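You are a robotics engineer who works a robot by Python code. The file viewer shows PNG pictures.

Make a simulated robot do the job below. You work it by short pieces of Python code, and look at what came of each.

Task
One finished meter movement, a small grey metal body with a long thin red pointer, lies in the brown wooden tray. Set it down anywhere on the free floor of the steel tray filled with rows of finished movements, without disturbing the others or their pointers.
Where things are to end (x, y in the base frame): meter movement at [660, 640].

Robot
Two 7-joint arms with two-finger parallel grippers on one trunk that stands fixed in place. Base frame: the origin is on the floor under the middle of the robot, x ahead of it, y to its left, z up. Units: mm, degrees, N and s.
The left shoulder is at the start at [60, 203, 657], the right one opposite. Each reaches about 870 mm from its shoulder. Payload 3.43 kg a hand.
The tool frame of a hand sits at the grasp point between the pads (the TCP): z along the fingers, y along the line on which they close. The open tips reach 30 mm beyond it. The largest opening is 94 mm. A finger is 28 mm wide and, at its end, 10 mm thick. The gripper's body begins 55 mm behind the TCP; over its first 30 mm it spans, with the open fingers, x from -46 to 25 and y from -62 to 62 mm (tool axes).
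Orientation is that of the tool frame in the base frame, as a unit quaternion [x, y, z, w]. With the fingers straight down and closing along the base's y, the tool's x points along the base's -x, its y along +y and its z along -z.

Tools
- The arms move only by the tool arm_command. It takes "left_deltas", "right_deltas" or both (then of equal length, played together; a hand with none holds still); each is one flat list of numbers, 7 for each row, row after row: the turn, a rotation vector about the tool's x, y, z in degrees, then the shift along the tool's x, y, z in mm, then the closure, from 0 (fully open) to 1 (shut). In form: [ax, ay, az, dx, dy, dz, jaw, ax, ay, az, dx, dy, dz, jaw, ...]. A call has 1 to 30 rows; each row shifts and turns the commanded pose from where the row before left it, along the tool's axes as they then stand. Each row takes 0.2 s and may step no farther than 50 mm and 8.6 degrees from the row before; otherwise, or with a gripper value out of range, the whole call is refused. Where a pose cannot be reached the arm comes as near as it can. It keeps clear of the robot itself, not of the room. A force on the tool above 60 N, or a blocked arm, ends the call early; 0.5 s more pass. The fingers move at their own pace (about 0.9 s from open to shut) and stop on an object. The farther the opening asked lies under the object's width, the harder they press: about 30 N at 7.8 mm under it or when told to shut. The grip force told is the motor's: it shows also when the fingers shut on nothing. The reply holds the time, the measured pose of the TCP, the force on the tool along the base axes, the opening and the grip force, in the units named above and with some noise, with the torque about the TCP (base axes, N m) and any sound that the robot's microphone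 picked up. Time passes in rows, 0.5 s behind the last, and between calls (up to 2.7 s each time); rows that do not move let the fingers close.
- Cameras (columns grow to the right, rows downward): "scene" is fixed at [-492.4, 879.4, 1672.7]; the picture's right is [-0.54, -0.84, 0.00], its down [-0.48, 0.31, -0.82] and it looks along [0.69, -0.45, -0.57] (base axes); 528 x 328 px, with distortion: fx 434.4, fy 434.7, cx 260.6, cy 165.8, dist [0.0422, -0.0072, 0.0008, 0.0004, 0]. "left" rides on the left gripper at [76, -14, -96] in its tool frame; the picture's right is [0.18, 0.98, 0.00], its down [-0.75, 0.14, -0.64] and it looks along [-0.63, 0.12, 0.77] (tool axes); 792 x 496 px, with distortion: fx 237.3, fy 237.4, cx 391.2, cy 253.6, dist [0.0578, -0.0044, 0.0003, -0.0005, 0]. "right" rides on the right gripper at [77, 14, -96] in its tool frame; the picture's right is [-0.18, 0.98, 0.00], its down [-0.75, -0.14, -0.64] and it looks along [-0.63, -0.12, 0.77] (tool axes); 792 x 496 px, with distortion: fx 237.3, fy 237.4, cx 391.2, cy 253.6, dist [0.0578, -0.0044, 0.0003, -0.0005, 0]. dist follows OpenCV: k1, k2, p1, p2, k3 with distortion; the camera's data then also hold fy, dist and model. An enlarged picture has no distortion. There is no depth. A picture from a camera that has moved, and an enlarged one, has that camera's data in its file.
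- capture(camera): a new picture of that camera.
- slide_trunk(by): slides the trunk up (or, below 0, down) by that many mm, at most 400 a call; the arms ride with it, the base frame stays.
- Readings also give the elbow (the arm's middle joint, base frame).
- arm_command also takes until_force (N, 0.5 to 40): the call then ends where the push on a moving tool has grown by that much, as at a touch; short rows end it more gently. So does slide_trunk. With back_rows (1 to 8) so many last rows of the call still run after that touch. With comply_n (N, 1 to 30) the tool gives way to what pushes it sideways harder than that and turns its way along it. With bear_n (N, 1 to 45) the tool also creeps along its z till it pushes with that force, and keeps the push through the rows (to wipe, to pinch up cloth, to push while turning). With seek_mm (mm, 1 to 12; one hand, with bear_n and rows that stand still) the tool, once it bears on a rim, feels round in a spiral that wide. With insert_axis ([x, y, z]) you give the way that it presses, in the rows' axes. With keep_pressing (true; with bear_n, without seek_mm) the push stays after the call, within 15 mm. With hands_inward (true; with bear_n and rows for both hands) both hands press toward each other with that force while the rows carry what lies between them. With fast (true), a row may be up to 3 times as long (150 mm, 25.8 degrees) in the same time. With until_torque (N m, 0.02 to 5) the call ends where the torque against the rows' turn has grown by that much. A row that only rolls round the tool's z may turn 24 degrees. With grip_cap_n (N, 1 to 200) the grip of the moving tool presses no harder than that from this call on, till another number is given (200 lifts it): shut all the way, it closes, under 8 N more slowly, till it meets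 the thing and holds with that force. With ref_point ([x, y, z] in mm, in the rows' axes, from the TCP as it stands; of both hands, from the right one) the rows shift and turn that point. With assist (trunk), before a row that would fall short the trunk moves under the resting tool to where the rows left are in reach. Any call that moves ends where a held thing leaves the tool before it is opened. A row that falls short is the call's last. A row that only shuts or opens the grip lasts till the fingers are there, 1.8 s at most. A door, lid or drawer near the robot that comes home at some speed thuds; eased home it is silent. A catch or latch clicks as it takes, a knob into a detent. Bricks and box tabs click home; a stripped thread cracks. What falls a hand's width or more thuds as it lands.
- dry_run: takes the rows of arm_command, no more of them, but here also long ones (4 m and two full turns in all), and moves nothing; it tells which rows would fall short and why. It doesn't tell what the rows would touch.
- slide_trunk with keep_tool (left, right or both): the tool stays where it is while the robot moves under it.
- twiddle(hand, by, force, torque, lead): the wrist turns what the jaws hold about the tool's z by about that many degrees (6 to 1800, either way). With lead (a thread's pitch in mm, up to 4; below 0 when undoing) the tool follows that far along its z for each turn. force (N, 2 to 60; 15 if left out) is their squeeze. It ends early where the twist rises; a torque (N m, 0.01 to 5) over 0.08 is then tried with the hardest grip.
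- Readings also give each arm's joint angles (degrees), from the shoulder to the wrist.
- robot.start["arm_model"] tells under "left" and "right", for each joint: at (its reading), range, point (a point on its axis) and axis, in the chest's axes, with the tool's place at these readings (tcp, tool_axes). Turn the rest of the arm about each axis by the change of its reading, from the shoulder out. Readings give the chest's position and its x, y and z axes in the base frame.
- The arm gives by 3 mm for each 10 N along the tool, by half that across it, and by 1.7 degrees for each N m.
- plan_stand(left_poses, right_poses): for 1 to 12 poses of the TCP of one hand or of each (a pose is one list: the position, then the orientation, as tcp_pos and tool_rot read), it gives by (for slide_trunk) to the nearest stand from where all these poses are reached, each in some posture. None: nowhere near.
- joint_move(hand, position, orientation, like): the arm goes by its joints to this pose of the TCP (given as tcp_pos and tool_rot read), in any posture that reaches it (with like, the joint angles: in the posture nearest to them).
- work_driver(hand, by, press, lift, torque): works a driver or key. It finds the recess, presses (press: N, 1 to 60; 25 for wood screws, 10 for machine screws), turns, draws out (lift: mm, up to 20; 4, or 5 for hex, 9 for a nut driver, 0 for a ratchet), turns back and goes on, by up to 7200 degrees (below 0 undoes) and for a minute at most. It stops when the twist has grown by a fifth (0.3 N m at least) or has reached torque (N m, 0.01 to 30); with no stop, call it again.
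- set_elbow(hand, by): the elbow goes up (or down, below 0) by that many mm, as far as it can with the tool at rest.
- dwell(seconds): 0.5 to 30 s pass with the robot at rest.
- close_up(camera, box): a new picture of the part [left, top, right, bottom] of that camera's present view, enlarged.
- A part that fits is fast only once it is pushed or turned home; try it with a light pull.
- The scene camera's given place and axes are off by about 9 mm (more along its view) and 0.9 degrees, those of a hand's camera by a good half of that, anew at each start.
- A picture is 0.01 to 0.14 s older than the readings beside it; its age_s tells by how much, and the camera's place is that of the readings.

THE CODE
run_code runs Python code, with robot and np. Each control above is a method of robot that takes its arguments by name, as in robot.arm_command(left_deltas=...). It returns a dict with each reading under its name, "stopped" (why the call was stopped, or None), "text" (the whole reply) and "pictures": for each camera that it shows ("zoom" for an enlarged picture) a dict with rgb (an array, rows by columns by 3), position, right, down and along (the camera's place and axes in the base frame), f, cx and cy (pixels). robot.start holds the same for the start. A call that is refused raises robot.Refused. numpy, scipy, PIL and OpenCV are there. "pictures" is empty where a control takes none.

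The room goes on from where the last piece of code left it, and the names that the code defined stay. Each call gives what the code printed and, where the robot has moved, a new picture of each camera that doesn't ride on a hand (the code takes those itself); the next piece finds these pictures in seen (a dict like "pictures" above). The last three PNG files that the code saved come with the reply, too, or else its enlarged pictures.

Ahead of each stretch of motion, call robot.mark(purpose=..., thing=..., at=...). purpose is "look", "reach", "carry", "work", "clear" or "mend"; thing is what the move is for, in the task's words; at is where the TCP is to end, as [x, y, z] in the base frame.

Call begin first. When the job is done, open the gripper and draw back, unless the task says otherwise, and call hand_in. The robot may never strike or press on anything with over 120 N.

Request:
begin()

```text
The code runs in /workdir/runs/start0.
clock: 0.0
left_tcp_pos: [283.3, 351.5, 947.9]
left_tool_rot: [0.0, 1.0, 0.0, -0.001]
left_ft_force: [-0.1, -0.5, -0.4]
left_torque: [0.01, 0.01, -0.02]
left_opening: 94.1
left_gripper_force: 0.0
left_joint angles: [61.1, -21.1, 38.7, 76.0, -5.7, 112.5, -26.0]
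left_elbow: [31.8, 224.6, 998.7]
right_tcp_pos: [337.8, -274.1, 945.4]
right_tool_rot: [0.0, 1.0, 0.0, 0.0]
right_ft_force: [-0.4, -0.7, 0.1]
right_torque: [-0.02, -0.01, 0.0]
right_opening: 93.9
right_gripper_force: 0.0
right_joint angles: [17.1, -5.0, 33.2, 73.5, -18.3, 115.2, 8.7]
right_elbow: [65.4, -303.6, 988.1]
trunk travel left (down, up): [-212.0, 38.0]
chest position: [-0.4, 0.3, 655.5]
chest axes: [[1.0, 0.0, -0.0011], [0.0, 1.0, 0.0], [0.0011, 0.0, 1.0]]
at 0 s; pictures: scene
```

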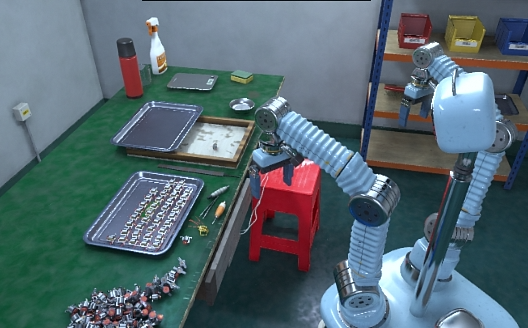

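```python
from PIL import Image
print(robot.start.keys())
print({k:v for k,v in robot.start['pictures']['scene'].items() if k!='rgb'})
def save(p,n,s=1):
    im=Image.fromarray(p['rgb'])
    if s!=1: im=im.resize((int(im.width*s),int(im.height*s)),Image.LANCZOS)
    im.save(n)
def info(p): return {k:(v if k!='rgb' else v.shape) for k,v in p.items()}
z1=robot.close_up(camera='scene',box=[170,105,270,175])['pictures']['zoom'];save(z1,'z1.png');print(info(z1))
z2=robot.close_up(camera='scene',box=[75,160,225,265])['pictures']['zoom'];save(z2,'z2.png');print(info(z2))
l0=robot.capture(camera='left')['pictures']['left'];save(l0,'l0.png');print(info(l0))
```

```text
dict_keys(['stopped', 'text', 'clock', 'left_tcp_pos', 'left_tool_rot', 'left_ft_force', 'left_torque', 'left_opening', 'left_gripper_force', 'left_joint angles', 'left_elbow', 'right_tcp_pos', 'right_tool_rot', 'right_ft_force', 'right_torque', 'right_opening', 'right_gripper_force', 'right_joint angles', 'right_elbow', 'trunk travel left (down, up)', 'chest position', 'chest axes', 'pictures', 'arm_model'])
{'position': array([-492.4,  879.4, 1672.7]), 'right': array([-0.5434, -0.8395,  0.    ]), 'down': array([-0.4809,  0.3113, -0.8196]), 'along': array([ 0.688 , -0.4454, -0.5729]), 'f': 434.4, 'cx': 260.6, 'cy': 165.8, 'fy': 434.7, 'dist': array([ 0.0422, -0.0072,  0.0008,  0.0004,  0.    ]), 'model': 'radial', 'age_s': 0.093}
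{'position': array([-492.4,  879.4, 1672.7]), 'right': array([-0.5434, -0.8395,  0.    ]), 'down': array([-0.4809,  0.3113, -0.8196]), 'along': array([ 0.688 , -0.4454, -0.5729]), 'f': 2041.3, 'cx': 454.3, 'cy': 285.2, 'age_s': 0.093, 'rgb': (328, 528, 3)}
{'position': array([-492.4,  879.4, 1672.7]), 'right': array([-0.5434, -0.8395,  0.    ]), 'down': array([-0.4809,  0.3113, -0.8196]), 'along': array([ 0.688 , -0.4454, -0.5729]), 'f': 1363.5, 'cx': 609.0, 'cy': 18.1, 'age_s': 0.093, 'rgb': (328, 528, 3)}
{'position': array([ 206.8,  337.7, 1044.5]), 'right': array([-0.184 ,  0.9829,  0.001 ]), 'down': array([0.7537, 0.1404, 0.6421]), 'along': array([ 0.631 ,  0.1189, -0.7667]), 'f': 237.3, 'cx': 391.2, 'cy': 253.6, 'fy': 237.4, 'dist': array([ 0.0578, -0.0044,  0.0003, -0.0005,  0.    ]), 'model': 'radial', 'age_s': 0.103, 'rgb': (496, 792, 3)}
at 0 s; pictures: z1.png, z2.png, l0.png
```

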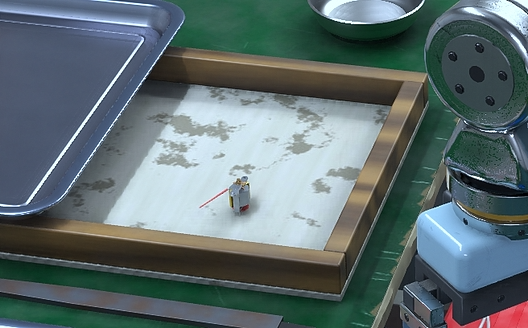

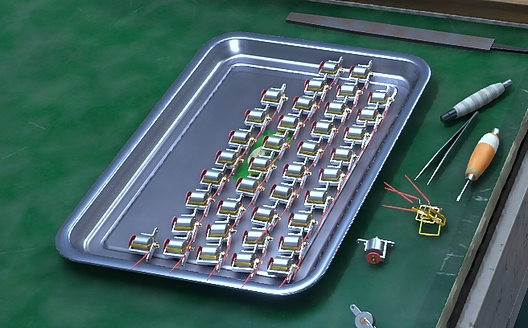

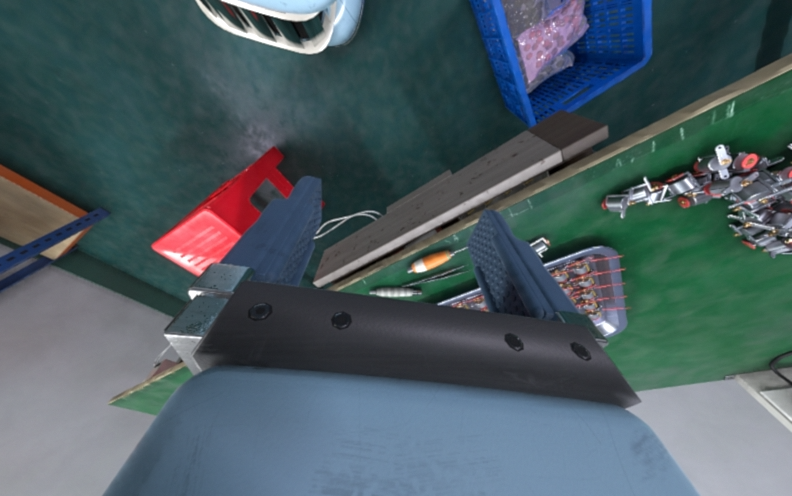

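```python
import cv2
from scipy.spatial.transform import Rotation as Ro
def ray(p,u,v):
    fy=p.get('fy',p['f'])
    if 'dist' in p and p['dist'] is not None:
        K=np.array([[p['f'],0,p['cx']],[0,fy,p['cy']],[0,0,1]])
        x,y=cv2.undistortPoints(np.array([[[u,v]]],float),K,np.array(p['dist'],float))[0,0]
    else: x,y=(u-p['cx'])/p['f'],(v-p['cy'])/fy
    d=np.array(p['right'])*x+np.array(p['down'])*y+np.array(p['along'])
    return np.array(p['position'],float),d/np.linalg.norm(d)
def onz(p,u,v,z):
    o,d=ray(p,u,v);return o+d*(z-o[2])/d[2]
def tri(*rs):
    A=np.zeros((3,3));b=np.zeros(3)
    for o,d in rs:
        M=np.eye(3)-np.outer(d,d);A+=M;b+=M@o
    x=np.linalg.solve(A,b)
    return x,[round(float(np.linalg.norm(np.cross(x-o,d))),1) for o,d in rs]
def proj(p,X):
    X=np.array(X,float)-np.array(p['position'])
    c=np.array([X@p['right'],X@p['down'],X@p['along']]);x,y=c[:2]/c[2]
    if 'dist' in p and p['dist'] is not None:
        k1,k2,p1,p2,k3=p['dist'];r=x*x+y*y;s=1+k1*r+k2*r*r
        x,y=x*s+2*p1*x*y+p2*(r+2*x*x),y*s+p1*(r+2*y*y)+2*p2*x*y
    return np.array([p['f']*x+p['cx'],p.get('fy',p['f'])*y+p['cy']])
np.set_printoptions(precision=1,suppress=True)
z3=robot.close_up(camera='scene',box=[195,132,235,158])['pictures']['zoom'];save(z3,'z3.png',2);print(info(z3))
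z4=robot.close_up(camera='scene',box=[160,178,248,258])['pictures']['zoom'];save(z4,'z4.png',2)
l1=robot.close_up(camera='left',box=[360,210,640,350])['pictures']['zoom'];save(l1,'l1.png',1.5);print(info(l1))
```

```text
{'position': array([-492.4,  879.4, 1672.7]), 'right': array([-0.5, -0.8,  0. ]), 'down': array([-0.5,  0.3, -0.8]), 'along': array([ 0.7, -0.4, -0.6]), 'f': 5496.3, 'cx': 840.6, 'cy': 427.2, 'age_s': 0.093, 'rgb': (328, 528, 3)}
{'position': array([ 206.8,  337.7, 1044.5]), 'right': array([-0.2,  1. ,  0. ]), 'down': array([0.8, 0.1, 0.6]), 'along': array([ 0.6,  0.1, -0.8]), 'f': 702.4, 'cx': 92.0, 'cy': 172.2, 'age_s': 0.103, 'rgb': (498, 792, 3)}
at 0 s; pictures: z3.png, z4.png, l1.png
```

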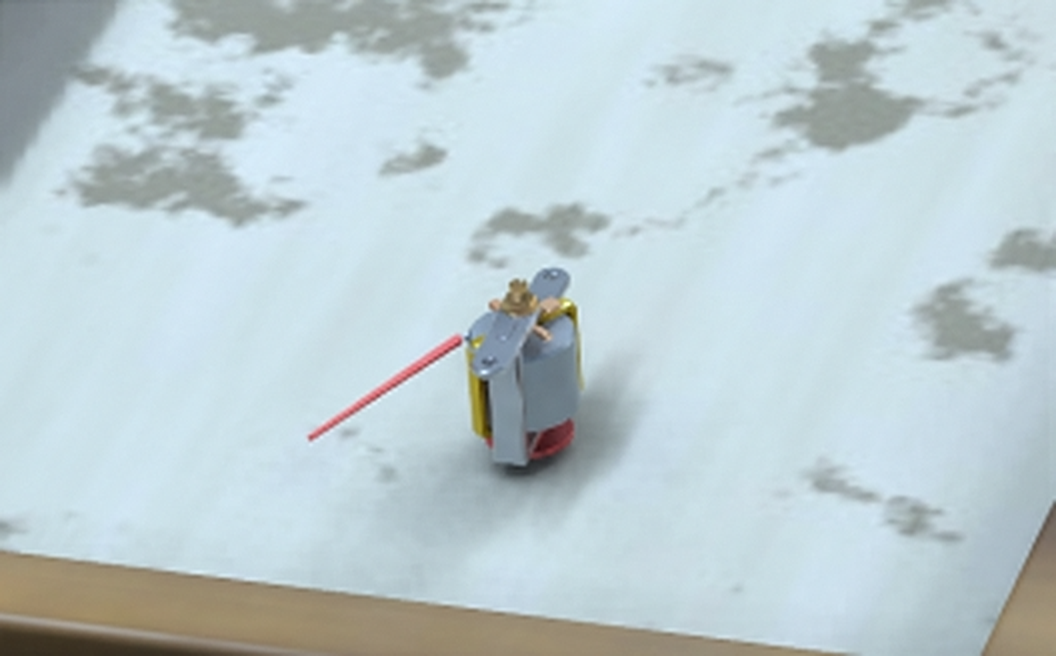

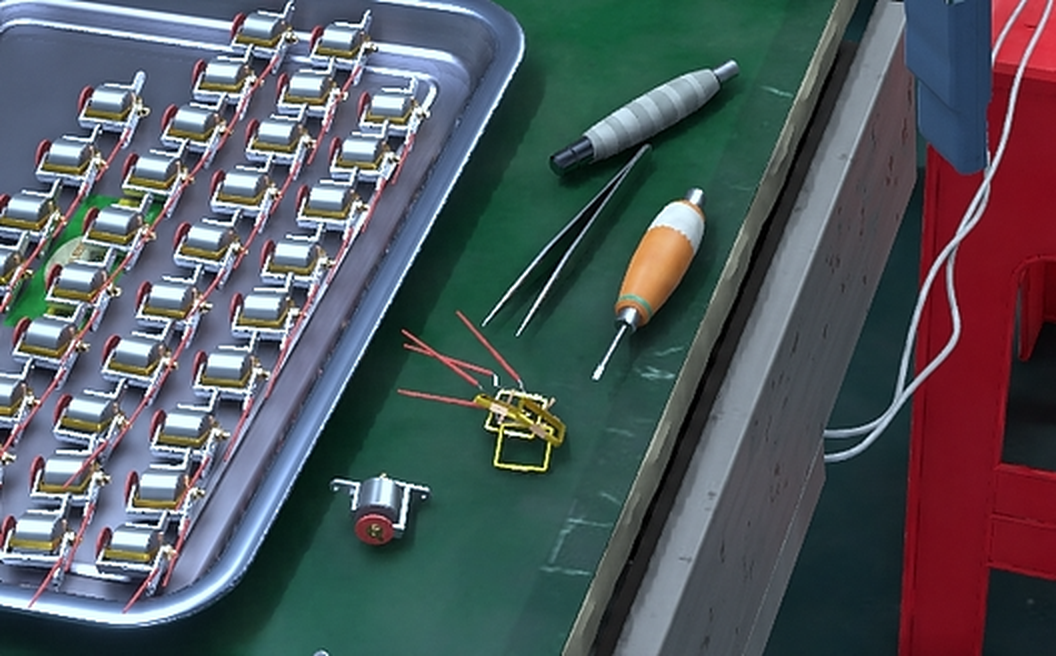

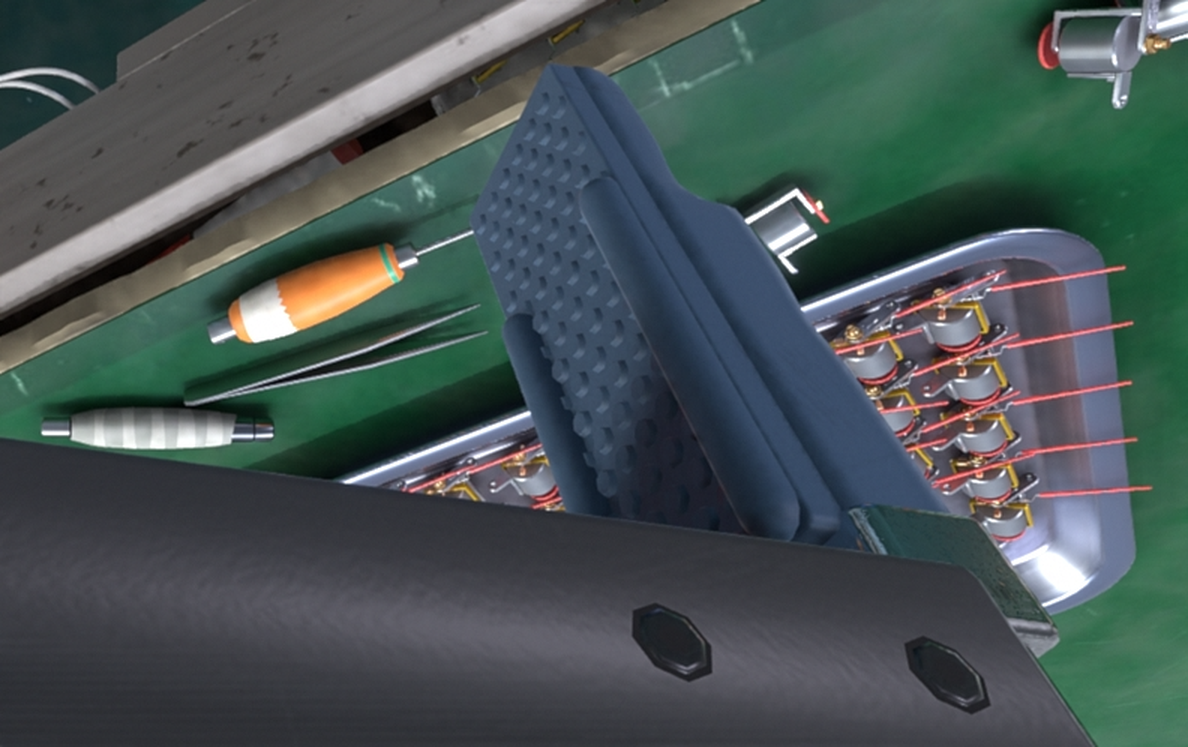

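```python
prs=[((737,67),(42,428)),((553,165),(273,430)),((648,147),(187,403)),((483,325),(486,333)),((518,335),(479,306)),((697,190),(210,334)),((626,323),(412,256))]
for a,b in prs:
    print(tri(ray(z4,a[0]/2,a[1]/2),ray(l1,b[0]/1.5,b[1]/1.5)))
```

```text
(array([495.5, 356.8, 805.5]), [7.5, 7.5])
(array([491.5, 440.5, 796.1]), [7.2, 7.2])
(array([479. , 405.8, 799.1]), [6.6, 6.6])
(array([432.8, 500.2, 790.5]), [4.8, 4.8])
(array([420.1, 492.2, 791.7]), [4.5, 4.5])
(array([439.6, 405.1, 804.9]), [6.7, 6.7])
(array([397.5, 459.3, 799.2]), [4.1, 4.1])
at 0 s; pictures: none, as the robot has not moved
```

```python
for z in (775,790,800):
    print('z',z)
    print(' base',onz(z3,530/2,445/2,z+6),'top',onz(z3,518/2,305/2,z+40),'tip',onz(z3,309/2,438/2,z+38),'ear',onz(z3,552/2,275/2,z+35),onz(z3,488/2,362/2,z+35))
    print(' tray floor',[onz(z2,u,v,z+2) for u,v in [(232,66),(395,88),(295,272),(105,245)]])
    print(' wood',[onz(z1,u,v,z+25) for u,v in [(170,48),(425,73),(345,255),(0,222)]])
    print(' target',proj(z2,[660,640,z]))
z5=robot.close_up(camera='scene',box=[80,165,168,255])['pictures']['zoom'];save(z5,'z5.png',2)
r0=robot.capture(camera='right')['pictures']['right'];save(r0,'r0.png')
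print(robot.start['arm_model'])
```

```text
z 775
 base [761.7 272.6 781. ] top [748.4 279.4 815. ] tip [735.7 320.3 813. ] ear [760.3 267.7 810. ] [744.1 287.  810. ]
 tray floor [array([730.3, 578.2, 777. ]), array([598.1, 445.8, 777. ]), array([400.9, 639.8, 777. ]), array([529. , 774.2, 777. ])]
 wood [array([1005. ,  213.2,  800. ]), array([842.1,  46. , 800. ]), array([634.6, 249. , 800. ]), array([820.7, 451.9, 800. ])]
 target [198.9 121.3]
z 790
 base [740.6 282.8 796. ] top [726.7 289.9 830. ] tip [714.3 330.  828. ] ear [738.5 278.4 825. ] [722.6 297.3 825. ]
 tray floor [array([709.8, 583.2, 792. ]), array([579.8, 453.1, 792. ]), array([386. , 643.8, 792. ]), array([511.9, 776. , 792. ])]
 wood [array([979.2, 224.6, 815. ]), array([819.2,  60.4, 815. ]), array([615.3, 259.9, 815. ]), array([798.1, 459.3, 815. ])]
 target [196.4 110. ]
z 800
 base [726.6 289.6 806. ] top [712.2 296.9 840. ] tip [700.  336.5 838. ] ear [724.  285.4 835. ] [708.3 304.1 835. ]
 tray floor [array([696.2, 586.6, 802. ]), array([567.6, 457.9, 802. ]), array([376. , 646.5, 802. ]), array([500.5, 777.2, 802. ])]
 wood [array([962.1, 232.3, 825. ]), array([803.9,  69.9, 825. ]), array([602.4, 267.1, 825. ]), array([783.1, 464.2, 825. ])]
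 target [194.7 102.4]
{'left': {'at': [61.13, -21.14, 38.73, 75.96, -5.73, 112.54, -25.96], 'range': [[-129.0, 129.0], [-84.0, 118.0], [-147.0, 147.0], [2.0, 147.0], [-164.0, 164.0], [-115.0, 115.0], [-172.0, 172.0]], 'point': [[59.4, 147.3, -150.9], [59.3, 202.8, 1.1], [41.2, 205.2, 102.5], [31.9, 225.8, 344.4], [101.9, 264.0, 416.9], [280.6, 351.1, 499.8], [280.7, 351.1, 429.8]], 'axis': [[-0.0011, 0.3429, 0.9394], [-0.8755, 0.4536, -0.1666], [0.1753, -0.0232, -0.9843], [-0.4012, 0.9113, -0.0929], [-0.8297, -0.4045, -0.3847], [-0.4379, 0.899, -0.0008], [-0.0017, 0.0001, 1.0]], 'slides': [False, False, False, False, False, False, False], 'tcp': [280.9, 351.1, 294.8], 'tool_axes': [[-1.0, -0.0001, -0.0017], [-0.0001, 1.0, -0.0001], [0.0017, -0.0001, -1.0]]}, 'right': {'at': [17.05, -5.01, 33.19, 73.49, -18.33, 115.16, 8.68], 'range': [[-129.0, 129.0], [-84.0, 118.0], [-147.0, 147.0], [2.0, 147.0], [-164.0, 164.0], [-115.0, 115.0], [-172.0, 172.0]], 'point': [[59.4, -147.3, -150.9], [59.3, -202.8, 1.1], [50.6, -235.5, 98.4], [65.2, -303.1, 331.3], [142.9, -302.8, 406.0], [335.5, -273.3, 497.9], [335.6, -273.3, 427.9]], 'axis': [[0.0011, 0.3429, -0.9394], [0.2929, 0.8981, 0.3281], [-0.0845, -0.3175, 0.9445], [-0.2763, 0.9182, 0.284], [0.8939, 0.1369, 0.4269], [-0.1512, 0.9885, -0.0005], [0.002, -0.0002, -1.0]], 'slides': [False, False, False, False, False, False, False], 'tcp': [335.9, -273.4, 292.9], 'tool_axes': [[-1.0, -0.0002, -0.002], [-0.0002, 1.0, -0.0002], [0.002, -0.0002, -1.0]]}}
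at 0 s; pictures: z5.png, r0.png
```

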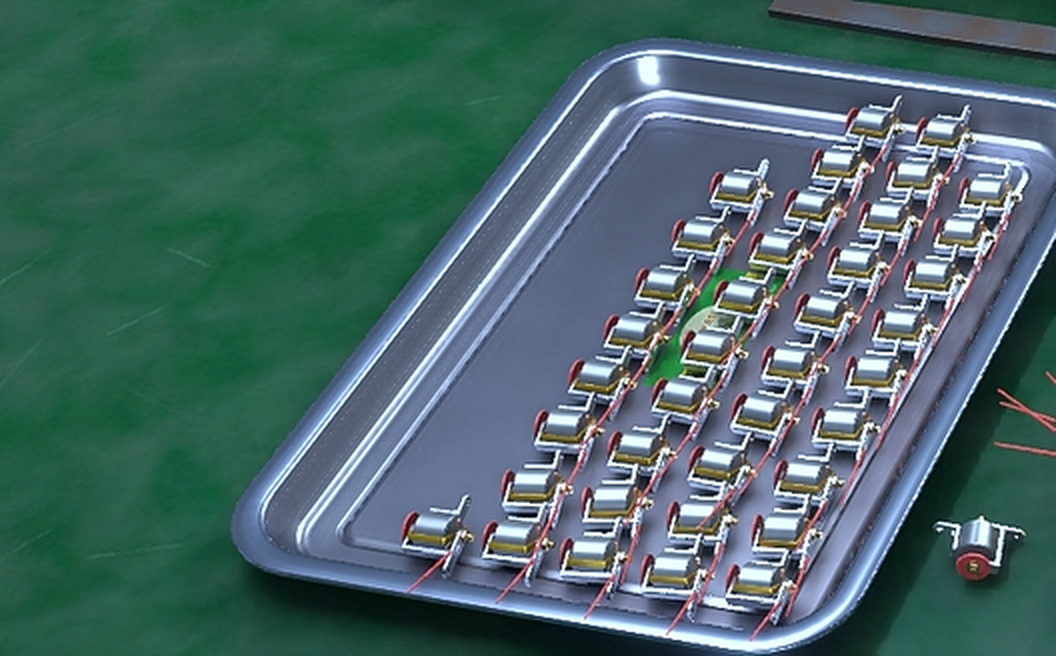

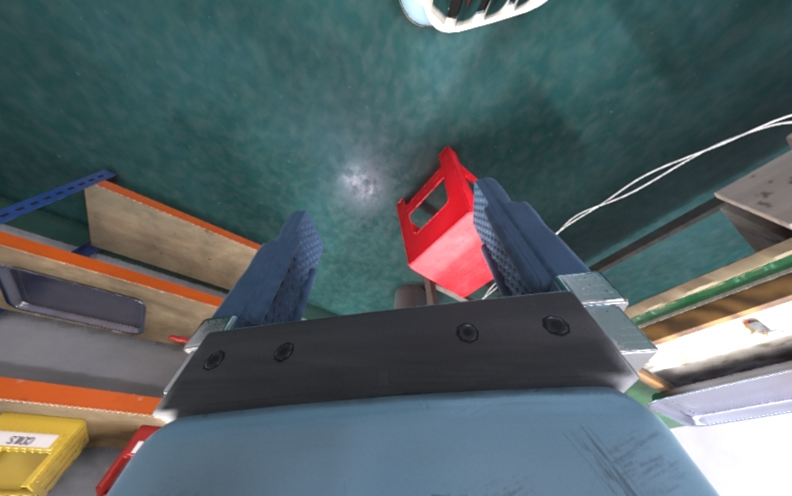

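```python
r1=robot.close_up(camera='right',box=[715,300,791,350])['pictures']['zoom'];save(r1,'r1.png');print(info(r1))
```

```text
{'position': array([ 260.6, -258.7, 1044. ]), 'right': array([ 0.2,  1. , -0. ]), 'down': array([ 0.8, -0.1,  0.6]), 'along': array([ 0.6, -0.1, -0.8]), 'f': 2514.1, 'cx': -3095.1, 'cy': -441.6, 'age_s': 0.121, 'rgb': (498, 792, 3)}
at 0 s; pictures: r1.png
```

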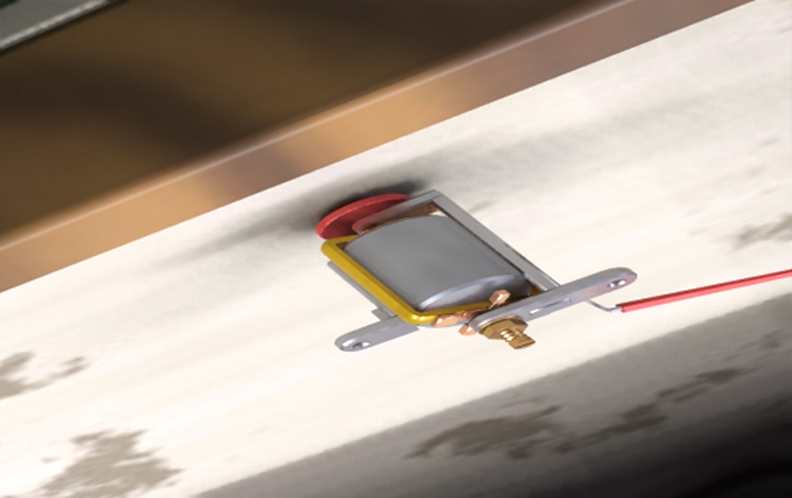

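```python
F={'screw':((518,283),(523,343)),'earfar':((552,274),(354,344)),'earnear':((488,362),(617,283)),'root':((461,340),(620,308)),'framebot':((510,462),(437,193)),'base':((530,440),(364,214))}
for k,(a,b) in F.items():
    print(k,tri(ray(z3,a[0]/2,a[1]/2),ray(r1,*b)))
r2=robot.close_up(camera='right',box=[672,275,792,375])['pictures']['zoom'];save(r2,'r2.png')
```

```text
screw (array([749.8, 277.1, 807.6]), [8.4, 8.4])
earfar (array([761. , 266. , 799.5]), [8.5, 8.5])
earnear (array([739.3, 287.9, 803.6]), [8.0, 8.0])
root (array([744.2, 289.7, 805.5]), [8.0, 8.0])
framebot (array([743. , 283.6, 782.5]), [8.2, 8.2])
base (array([749.2, 277.1, 781.2]), [7.8, 7.8])
at 0 s; pictures: r2.png
```

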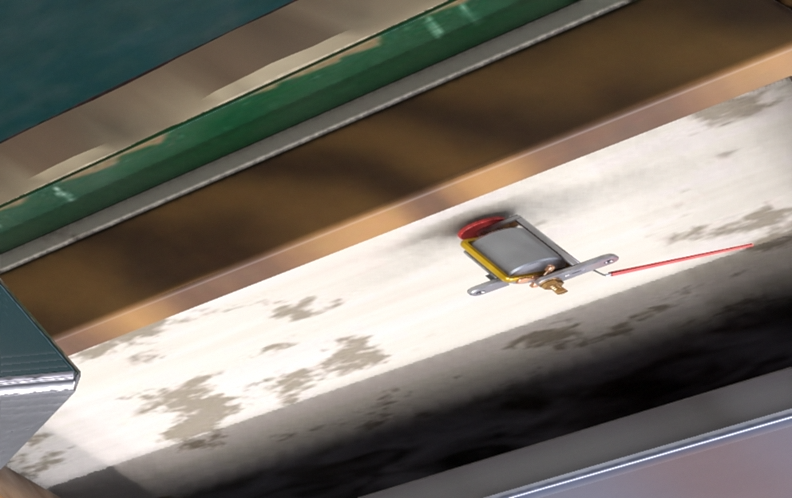

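```python
print('tip',tri(ray(z3,309/2,438/2),ray(r2,752,245)))
for z in (780,790):
    print('upper tray',[onz(z1,u,v,z+40) for u,v in [(184,15),(130,105),(60,200),(20,217)]])
    print('wood inner top',[onz(z1,u,v,z+22) for u,v in [(160,55),(405,82),(330,250),(30,218)]])
def Rdown(yaw):
    # yaw 0: tool x=-X, y=+Y
    return Ro.from_euler('z',yaw,degrees=True)*Ro.from_quat([0,1,0,0])
for yaw in (-60,-45,-30,0,30,45,60,120,135):
    q=list(Rdown(yaw).as_quat())
    r=robot.plan_stand(left_poses=[[749,277,812]+q,[749,277,900]+q,[660,640,812]+q,[660,640,900]+q])
    print(yaw,r['text'])
```

```text
tip (array([731.7, 320.8, 806.3]), [7.8, 7.8])
upper tray [array([1019.8,  190.1,  820. ]), array([899., 301., 820.]), array([794.6, 410.5, 820. ]), array([788.8, 446.1, 820. ])]
wood inner top [array([994.6, 228. , 802. ]), array([835. ,  71.1, 802. ]), array([644.2, 256.6, 802. ]), array([810.3, 431. , 802. ])]
upper tray [array([1002.1,  198.1,  830. ]), array([882.7, 307.8, 830. ]), array([779.5, 416. , 830. ]), array([773.8, 451.2, 830. ])]
wood inner top [array([977.5, 235.5, 812. ]), array([819.7,  80.4, 812. ]), array([631.1, 263.8, 812. ]), array([795.3, 436.1, 812. ])]
-60 by: None
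-45 by: None
-30 by: None
0 by: None
30 by: None
45 by: None
60 by: None
120 by: None
135 by: None
at 0 s; pictures: scene
```

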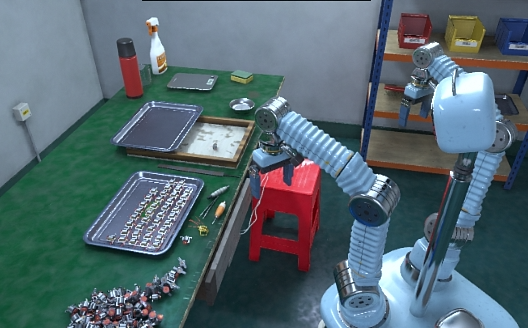

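```python
h1=robot.close_up(camera='scene',box=[220,125,340,205])['pictures']['zoom'];save(h1,'h1.png',2)
h2=robot.close_up(camera='scene',box=[375,65,465,128])['pictures']['zoom'];save(h2,'h2.png',2)
l2=robot.close_up(camera='left',box=[190,140,620,340])['pictures']['zoom'];save(l2,'l2.png',1.5)
S=robot.start
for side,p in (('left',h1),('right',h2)):
    R=Ro.from_quat(S[side+'_tool_rot']);t=np.array(S[side+'_tcp_pos'])
    for y in (-52,52):
        for x in (-14,0,14):
            print(side,x,y,proj(p,t+R.apply([x,y,30]))*2)
    print('cam',proj(p,t+R.apply([76,-14 if side=='left' else 14,-96]))*2)
R=Ro.from_quat(S['left_tool_rot']);t=np.array(S['left_tcp_pos'])
for y in (-47,47):
    for x,z in ((-14,30),(0,30),(14,30),(-14,0),(14,0)):
        print(x,y,z,proj(l2,t+R.apply([x,y,z]))*1.5)
```

```text
left -14 -52 [536.1 503.7]
left 0 -52 [559.6 524.5]
left 14 -52 [583.5 545.8]
left -14 52 [280.4 607.5]
left 0 52 [302.7 630.1]
left 14 52 [325.4 653. ]
cam [615.  367.6]
right -14 -52 [493.8 578.4]
right 0 -52 [526.3 595.3]
right 14 -52 [559.3 612.4]
right -14 52 [280.1 661.7]
right 0 52 [312.3 679.6]
right 14 52 [344.9 697.8]
cam [663.3 393.9]
-14 -47 30 [333.1 330.7]
0 -47 30 [331.5 274.7]
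14 -47 30 [329.7 211.3]
-14 -47 0 [292.7 419.7]
14 -47 0 [282.  289.6]
-14 47 30 [739.6 392.1]
0 47 30 [761.7 343.8]
14 47 30 [786.5 289.6]
-14 47 0 [769.9 484.1]
14 47 0 [830.1 375.6]
at 0 s; pictures: h1.png, h2.png, l2.png
```

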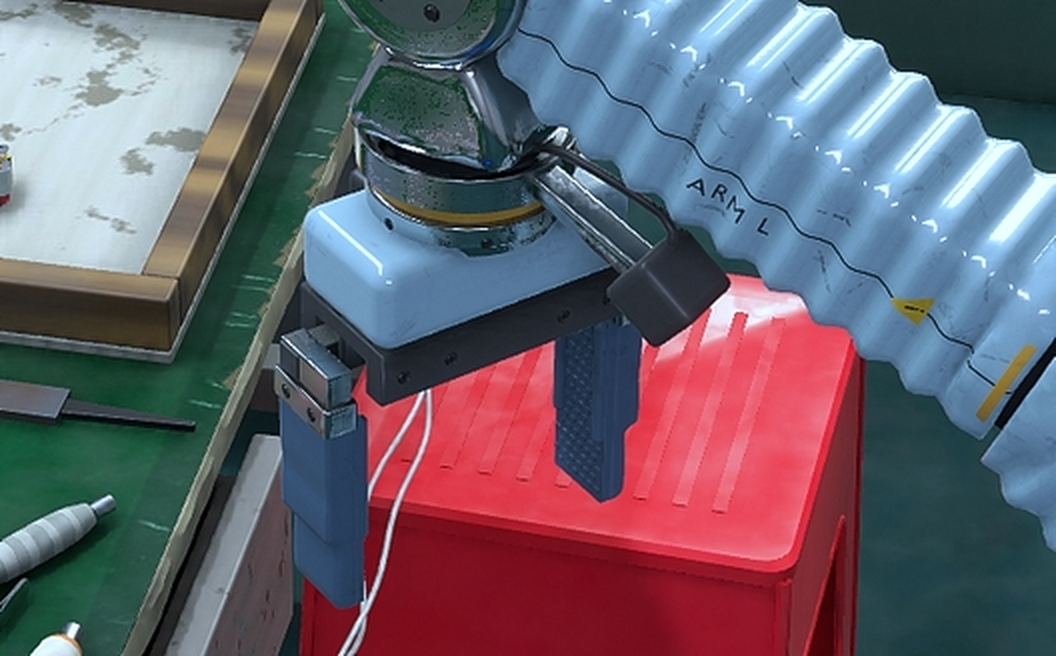

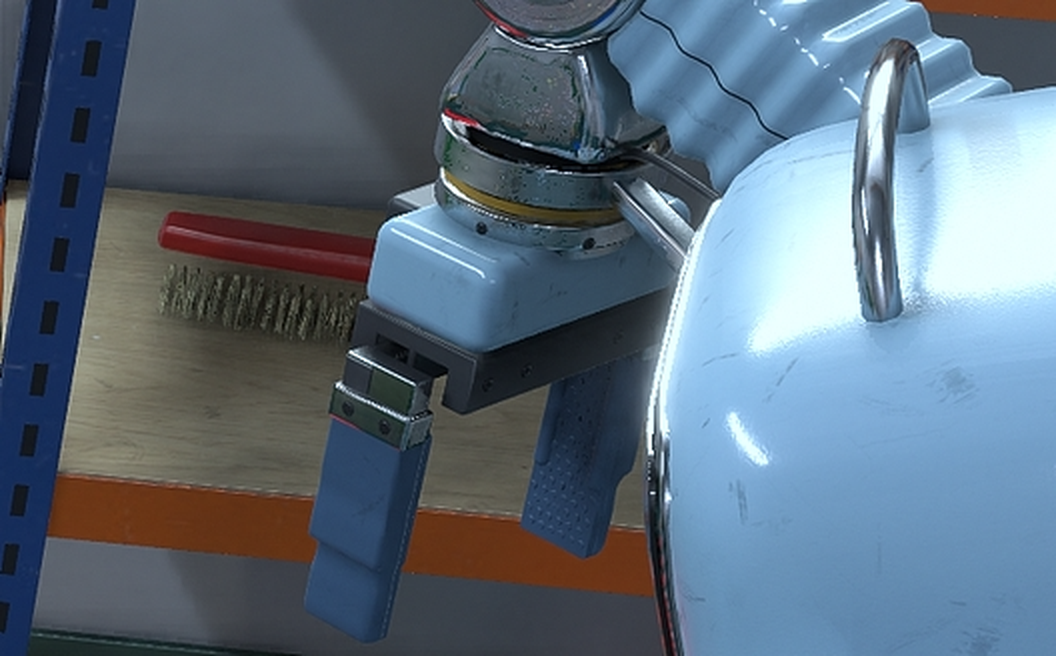

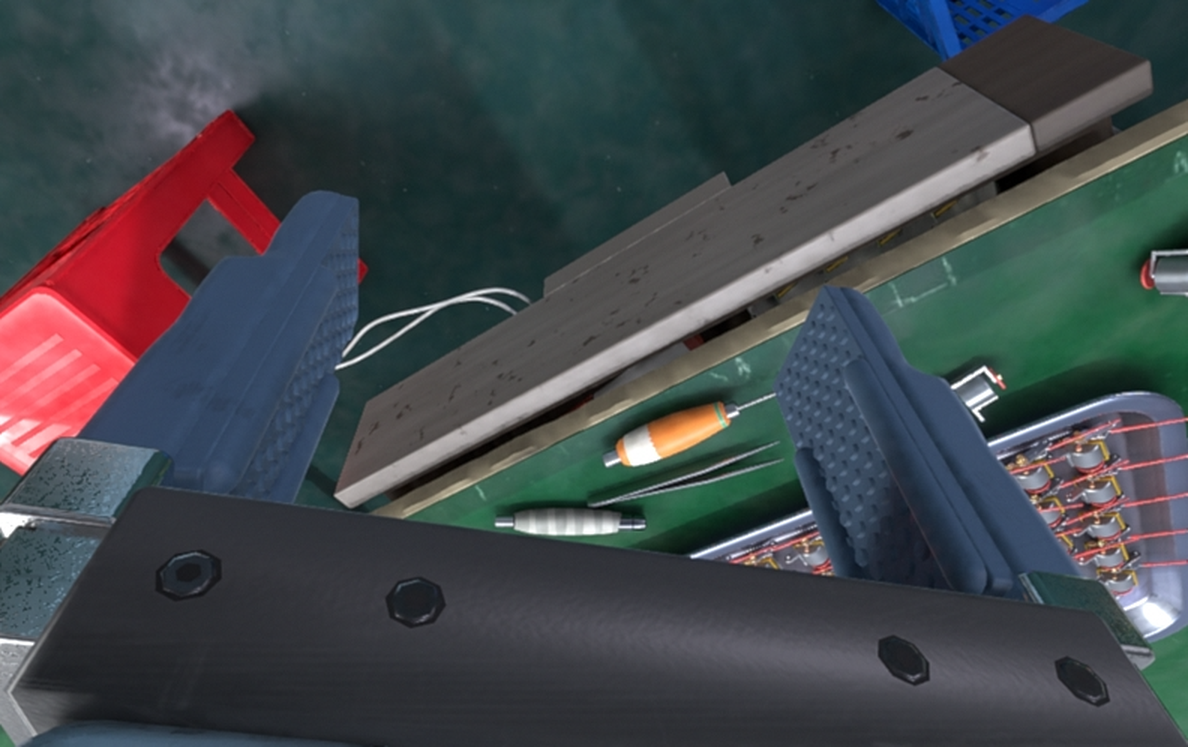

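```python
f1=robot.close_up(camera='left',box=[255,165,383,245])['pictures']['zoom']
f2=robot.close_up(camera='left',box=[430,195,558,275])['pictures']['zoom']
f3=robot.close_up(camera='right',box=[250,195,378,275])['pictures']['zoom']
f4=robot.close_up(camera='right',box=[420,165,548,245])['pictures']['zoom']
def br(p,g=0.6): return (255*(p['rgb']/255.)**g).astype(np.uint8)
Image.fromarray(np.vstack([br(f1),br(f2)])).save('f12.png');Image.fromarray(np.vstack([br(f3),br(f4)])).save('f34.png')
print(f1['rgb'].shape)
```

```text
(498, 792, 3)
at 0 s; pictures: f12.png, f34.png
```

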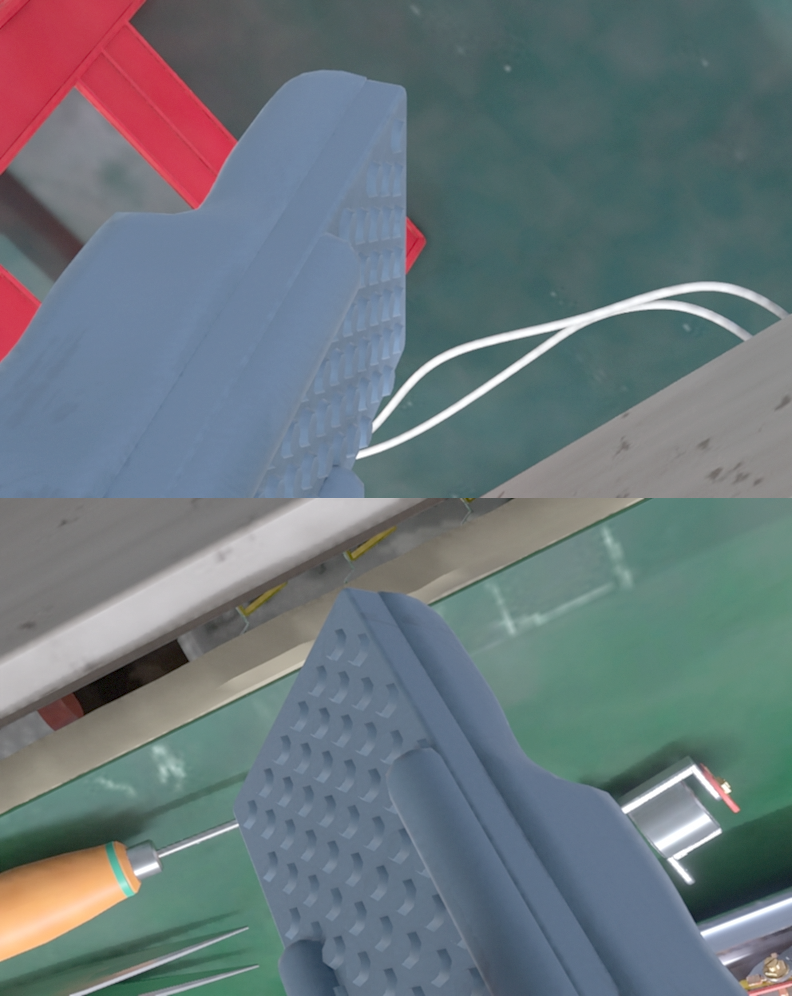

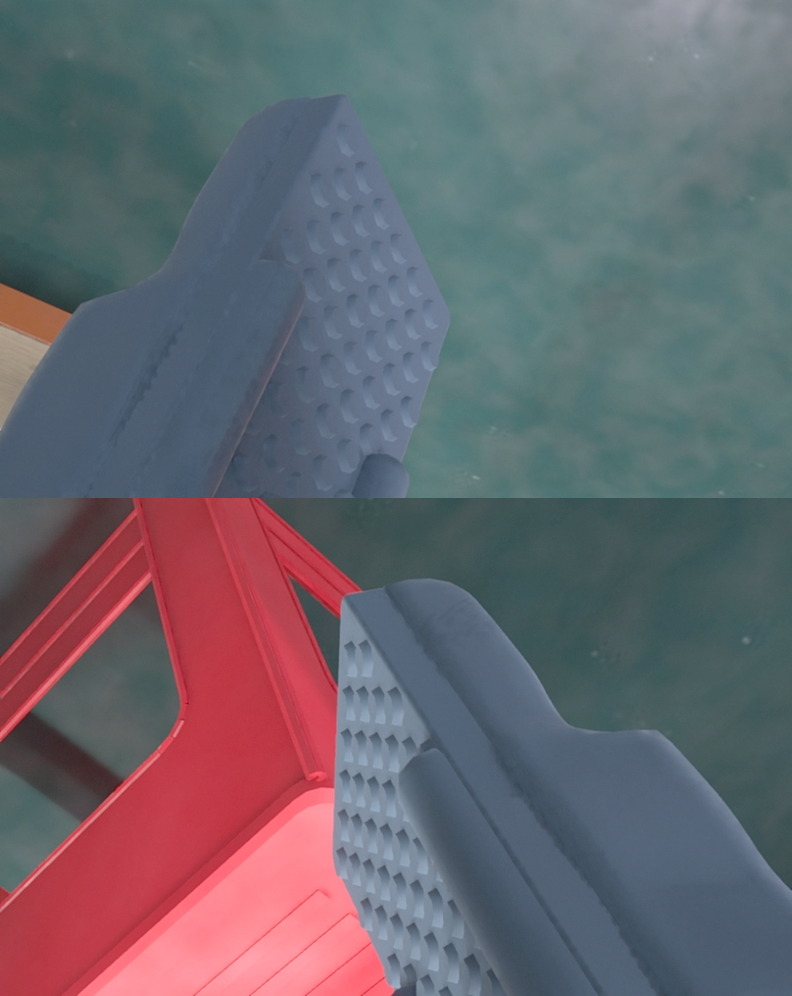

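```python
from scipy.optimize import least_squares
def pose(r,s='left'): return (np.array(r[s+'_tcp_pos'],float),Ro.from_quat(r[s+'_tool_rot']))
def corr(p,c):
    # c: 3 shift + 3 rot(deg), in the camera's own axes
    A=np.array([p['right'],p['down'],p['along']],float).T
    U,_,V=np.linalg.svd(A);A=U@V
    B=A@Ro.from_rotvec(c[3:],degrees=True).as_matrix()
    q=dict(p);q['position']=np.array(p['position'])+A@c[:3];q['right'],q['down'],q['along']=B.T
    return q
PL0=pose(S);PR0=pose(S,'right')
# (cam, pic, uv, pose, sx, sy)
fing=[('L',f1,(406,86),PL0,1,-1),('L',f1,(405,348),PL0,-1,-1),('L',f2,(345,587-498),PL0,1,1),('L',f2,(234,806-498),PL0,-1,1),
('R',f3,(345,94),PR0,1,-1),('R',f3,(450,320),PR0,-1,-1),('R',f4,(341,596-498),PR0,1,1),('R',f4,(333,868-498),PR0,-1,1),
('S',h1,(555/2,461/2),PL0,-1,-1),('S',h1,(602/2,503/2),PL0,1,-1),('S',h2,(522/2,528/2),PR0,-1,-1),('S',h2,(585/2,560/2),PR0,1,-1)]
obs=[]
for i,(a,b) in enumerate(prs):
    obs+=[('t%d'%i,'S',z4,(a[0]/2,a[1]/2),1.5),('t%d'%i,'L',l1,(b[0]/1.5,b[1]/1.5),1.5)]
for k,(a,b) in F.items():
    sg=8 if k=='base' else 2
    obs+=[(k,'S',z3,(a[0]/2,a[1]/2),sg),(k,'R',r1,b,sg*1.5)]
obs+=[('tip','S',z3,(309/2,438/2),2),('tip','R',r2,(752,245),2)]
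def BA(obs,fing,verbose=True):
    names=sorted({o[0] for o in obs})
    X0=[tri(*[ray(o[2],*o[3]) for o in obs if o[0]==n])[0] for n in names]
    ci={'S':0,'L':6,'R':12}
    sig=np.array([6,6,10,.55,.55,.55]+[3.5,3.5,4.5,.35,.35,.35]*2)
    def res(x):
        r=list(x[:18]/sig)+[(x[18]-14)/1,(x[19]-30)/.5,(x[20]-47)/.5]
        for c,p,uv,(t,R),sx,sy in fing:
            r+=list((proj(corr(p,x[ci[c]:ci[c]+6]),t+R.apply([sx*x[18],sy*x[20],x[19]]))-uv)/(1.5 if c=='S' else 3))
        for n,c,p,uv,sg in obs:
            i=21+3*names.index(n)
            r+=list((proj(corr(p,x[ci[c]:ci[c]+6]),x[i:i+3])-uv)/sg)
        return np.array(r)
    s=least_squares(res,np.r_[np.zeros(18),14,30,47,np.ravel(X0)])
    sd=np.sqrt(np.diag(np.linalg.inv(s.jac.T@s.jac)))
    C={c:s.x[i:i+6] for c,i in ci.items()};P={n:s.x[21+3*i:24+3*i] for i,n in enumerate(names)}
    if verbose:
        print('cost',s.cost,'n',len(s.fun),'max',np.abs(s.fun).max(),np.abs(s.fun).argmax(),s.x[18:21])
        for c in C: print(c,np.round(C[c],2).tolist())
        for i,n in enumerate(names): print(n,P[n],sd[21+3*i:24+3*i])
    return C,P
C,P=BA(obs,fing)
```

```text
cost 10.20828115894942 n 101 max 1.745951659687335 6 [13.7 29.9 47.4]
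S [-4.81, 2.02, -3.71, -0.65, -0.26, -0.09]
L [-6.11, 1.76, 2.45, 0.05, -0.1, -0.51]
R [-1.06, -0.98, 7.35, -0.19, 0.06, 0.04]
base [760.7 288.9 763.9] [4.  3.  3.4]
earfar [772.6 277.5 782.4] [3.3 2.3 2.9]
earnear [750.4 299.7 786.9] [3.2 2.3 2.9]
framebot [754.3 295.4 765.2] [3.3 2.3 3. ]
root [755.3 301.5 788.8] [3.3 2.3 2.9]
screw [761.1 288.7 790.8] [3.2 2.3 2.9]
t0 [533.4 353.9 765.2] [5.  1.5 4.4]
t1 [519.  445.1 763.5] [3.8 1.5 3.6]
t2 [509.9 407.8 763.2] [4.  1.4 3.8]
t3 [453.  508.5 761.2] [2.8 1.7 3.2]
t4 [440.2 500.3 761.9] [2.7 1.6 3.1]
t5 [468.7 407.  767.6] [3.4 1.2 3.6]
t6 [418.7 465.7 767.3] [2.5 1.4 3.1]
tip [742.3 333.  789.9] [3.3 2.4 3. ]
at 0 s; pictures: none, as the robot has not moved
```

```python
def projN(p,X):
    X=X-np.array(p['position']);zc=X@p['along'];x=X@p['right']/zc;y=X@p['down']/zc
    if 'dist' in p and p['dist'] is not None:
        k1,k2,p1,p2,k3=p['dist'];r=x*x+y*y;s=1+k1*r+k2*r*r
        x,y=x*s+2*p1*x*y+p2*(r+2*x*x),y*s+p1*(r+2*y*y)+2*p2*x*y
    return p['f']*x+p['cx'],p.get('fy',p['f'])*y+p['cy']
def topdown(p,x0,x1,y0,y1,z,s,name,g=50):
    xs=np.arange(x0,x1,1/s);ys=np.arange(y1,y0,-1/s)
    X,Y=np.meshgrid(xs,ys);u,v=projN(p,np.dstack([X,Y,0*X+z]))
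    im=cv2.remap(p['rgb'],u.astype('f'),v.astype('f'),cv2.INTER_CUBIC)
    for x in range(int(np.ceil(x0/g)*g),x1,g):
        cv2.putText(im,str(x),(int((x-x0)*s),12),0,.4,(255,255,0))
        for y in range(int(np.ceil(y0/g)*g),y1,g):
            cv2.drawMarker(im,(int((x-x0)*s),int((y1-y)*s)),(255,255,0),0,7)
            cv2.putText(im,str(y),(0,int((y1-y)*s)),0,.4,(255,255,0))
    if name: Image.fromarray(im).save(name)
    return im
topdown(corr(z2,C['S']),380,800,400,840,762,2.2,'t1.png')
z6=robot.close_up(camera='scene',box=[110,90,270,190])['pictures']['zoom']
topdown(corr(z6,C['S']),560,1020,100,600,783,2,'t2.png')
z7=robot.close_up(camera='scene',box=[108,225,152,255])['pictures']['zoom'];save(z7,'z7.png',2)
# rim height at the near corner of the wooden tray
p=corr(h1,C['S']);b=onz(p,173/2,362/2,760);print(b,[ (h,proj(p,b+[0,0,h])*2) for h in (3,20,25,30,35)])
```

```text
[610.3 281.4 760. ] [(3, array([172.8, 356.4])), (20, array([171.5, 324.5])), (25, array([171.1, 315.1])), (30, array([170.7, 305.6])), (35, array([170.3, 296.1]))]
at 0 s; pictures: t1.png, t2.png, z7.png
```

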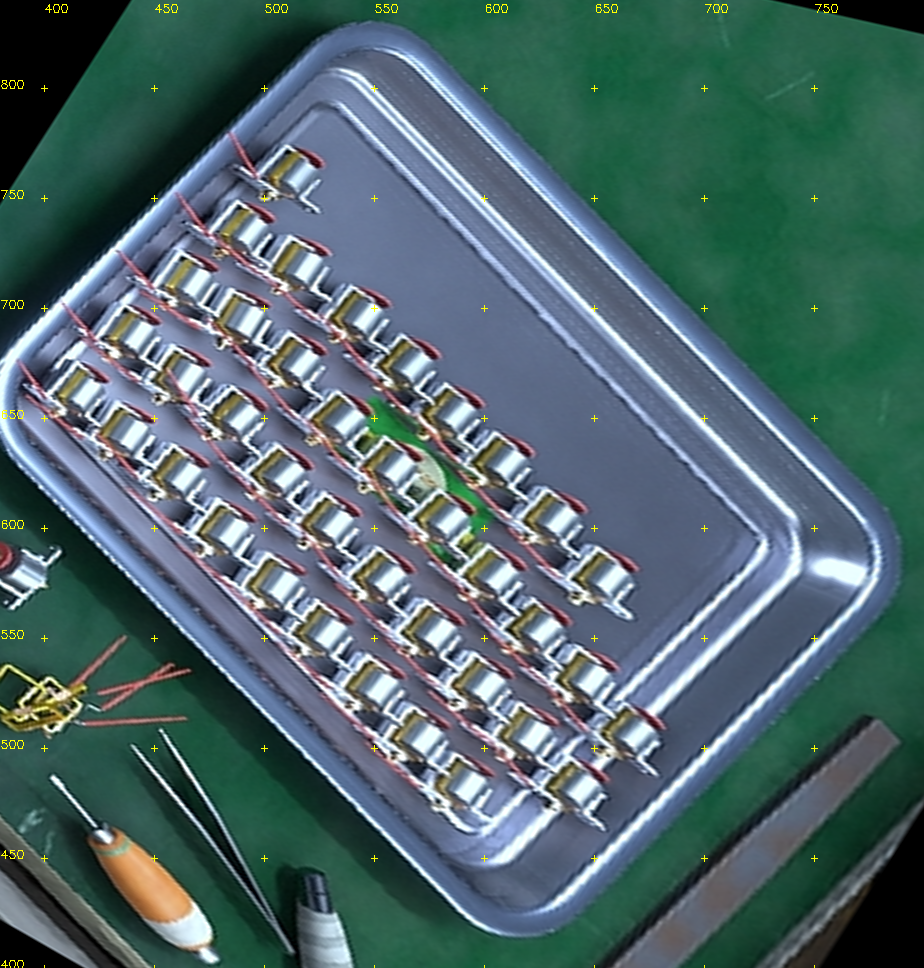

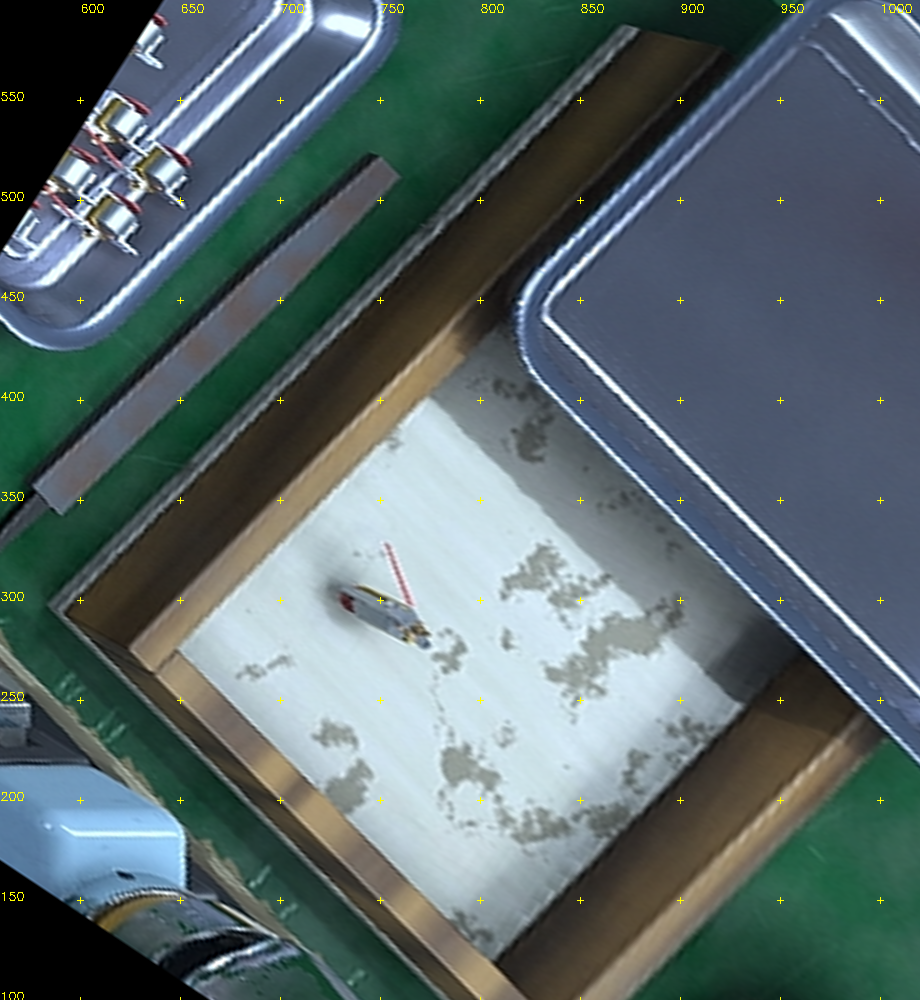

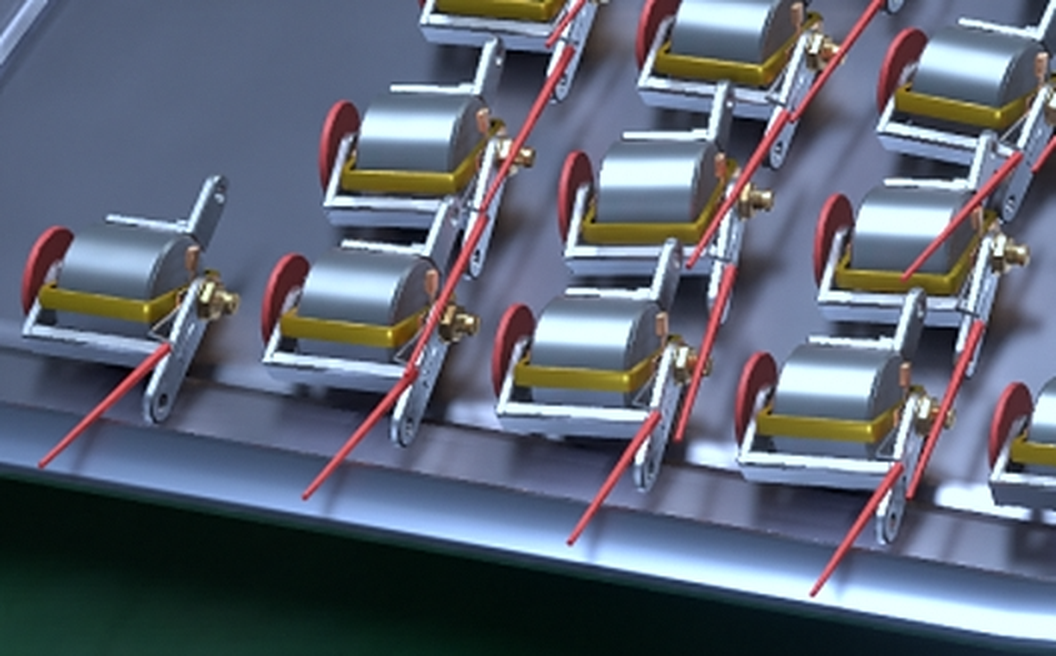

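```python
M=S['arm_model']['left'];at=np.array(M['at']);pts=np.array(M['point']);axs=np.array(M['axis']);rng=np.array(M['range'])
def fk(q,dz=0):
    R=Ro.identity();t=np.zeros(3);J=[]
    for i in range(7):
        J.append(R.apply(pts[i])+t)
        Ri=Ro.from_rotvec(axs[i]/np.linalg.norm(axs[i])*(q[i]-at[i]),degrees=True)
        t=R.apply(pts[i]-Ri.apply(pts[i]))+t;R=R*Ri
    c=np.array(S['chest position'])+[0,0,dz]
    return R.apply(M['tcp'])+t+c,R*Ro.from_matrix(np.array(M['tool_axes']).T),np.array(J)+c
for e in (2,5,10,15,20,25,30,40,76):
    q=at.copy();q[3]=e;J=fk(q)[2];print(e,np.linalg.norm(J[5]-J[1]).round(1))
def Rl(h,th): return Ro.from_euler('z',h,degrees=True)*Ro.from_euler('y',-th,degrees=True)*Ro.from_quat([0,1,0,0])
sh=pts[1]+S['chest position']+np.array([0,0,38])
gp=np.array([14,0,20.])   # tool point that lies on the body's axis, at the pad's lower edge
for G,hs in (([761,289,776],(-40,-45,-50,-55)),([660,640,775],(0,10,20,36))):
    for h in hs:
        print(h,[(th,int(np.linalg.norm(G+Rl(h,th).apply(np.array([0,0,-205])-gp)-sh))) for th in (35,40,45,48,50,52,55,60)])
# body geometry
pz=corr(z3,C['S']);pr=corr(r1,C['R'])
ax=P['screw'][:2]
def draw(p,curves,s,name,col=(0,255,0)):
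    im=np.array(Image.fromarray(p['rgb']).resize((int(p['rgb'].shape[1]*s),int(p['rgb'].shape[0]*s)),Image.LANCZOS))
    for c in curves:
        u,v=projN(p,np.array(c,float));cv2.polylines(im,[(np.c_[u,v]*s*16).astype(np.int32)],False,col,1,cv2.LINE_AA,4)
    Image.fromarray(im).save(name)
def circ(c,r,z):
    a=np.linspace(0,2*np.pi,40);return np.c_[c[0]+r*np.cos(a),c[1]+r*np.sin(a),0*a+z]
cs=[circ(ax,8,782),circ(ax,8,768),circ(ax,6.5,762.5)]
draw(pz,cs,2,'a.png');draw(pr,cs,1.3,'b.png')
```

```text
2 661.2
5 662.6
10 663.9
15 663.9
20 662.7
25 660.2
30 656.5
40 645.3
76 565.3
-40 [(35, 689), (40, 676), (45, 664), (48, 656), (50, 652), (52, 647), (55, 640), (60, 629)]
-45 [(35, 697), (40, 686), (45, 674), (48, 668), (50, 663), (52, 659), (55, 653), (60, 643)]
-50 [(35, 705), (40, 695), (45, 685), (48, 679), (50, 676), (52, 672), (55, 666), (60, 658)]
-55 [(35, 714), (40, 705), (45, 697), (48, 692), (50, 688), (52, 685), (55, 680), (60, 673)]
0 [(35, 706), (40, 691), (45, 676), (48, 667), (50, 661), (52, 656), (55, 648), (60, 635)]
10 [(35, 695), (40, 678), (45, 661), (48, 651), (50, 645), (52, 638), (55, 629), (60, 615)]
20 [(35, 687), (40, 668), (45, 650), (48, 640), (50, 633), (52, 626), (55, 616), (60, 600)]
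36 [(35, 682), (40, 663), (45, 644), (48, 633), (50, 625), (52, 618), (55, 608), (60, 591)]
at 0 s; pictures: a.png, b.png
```

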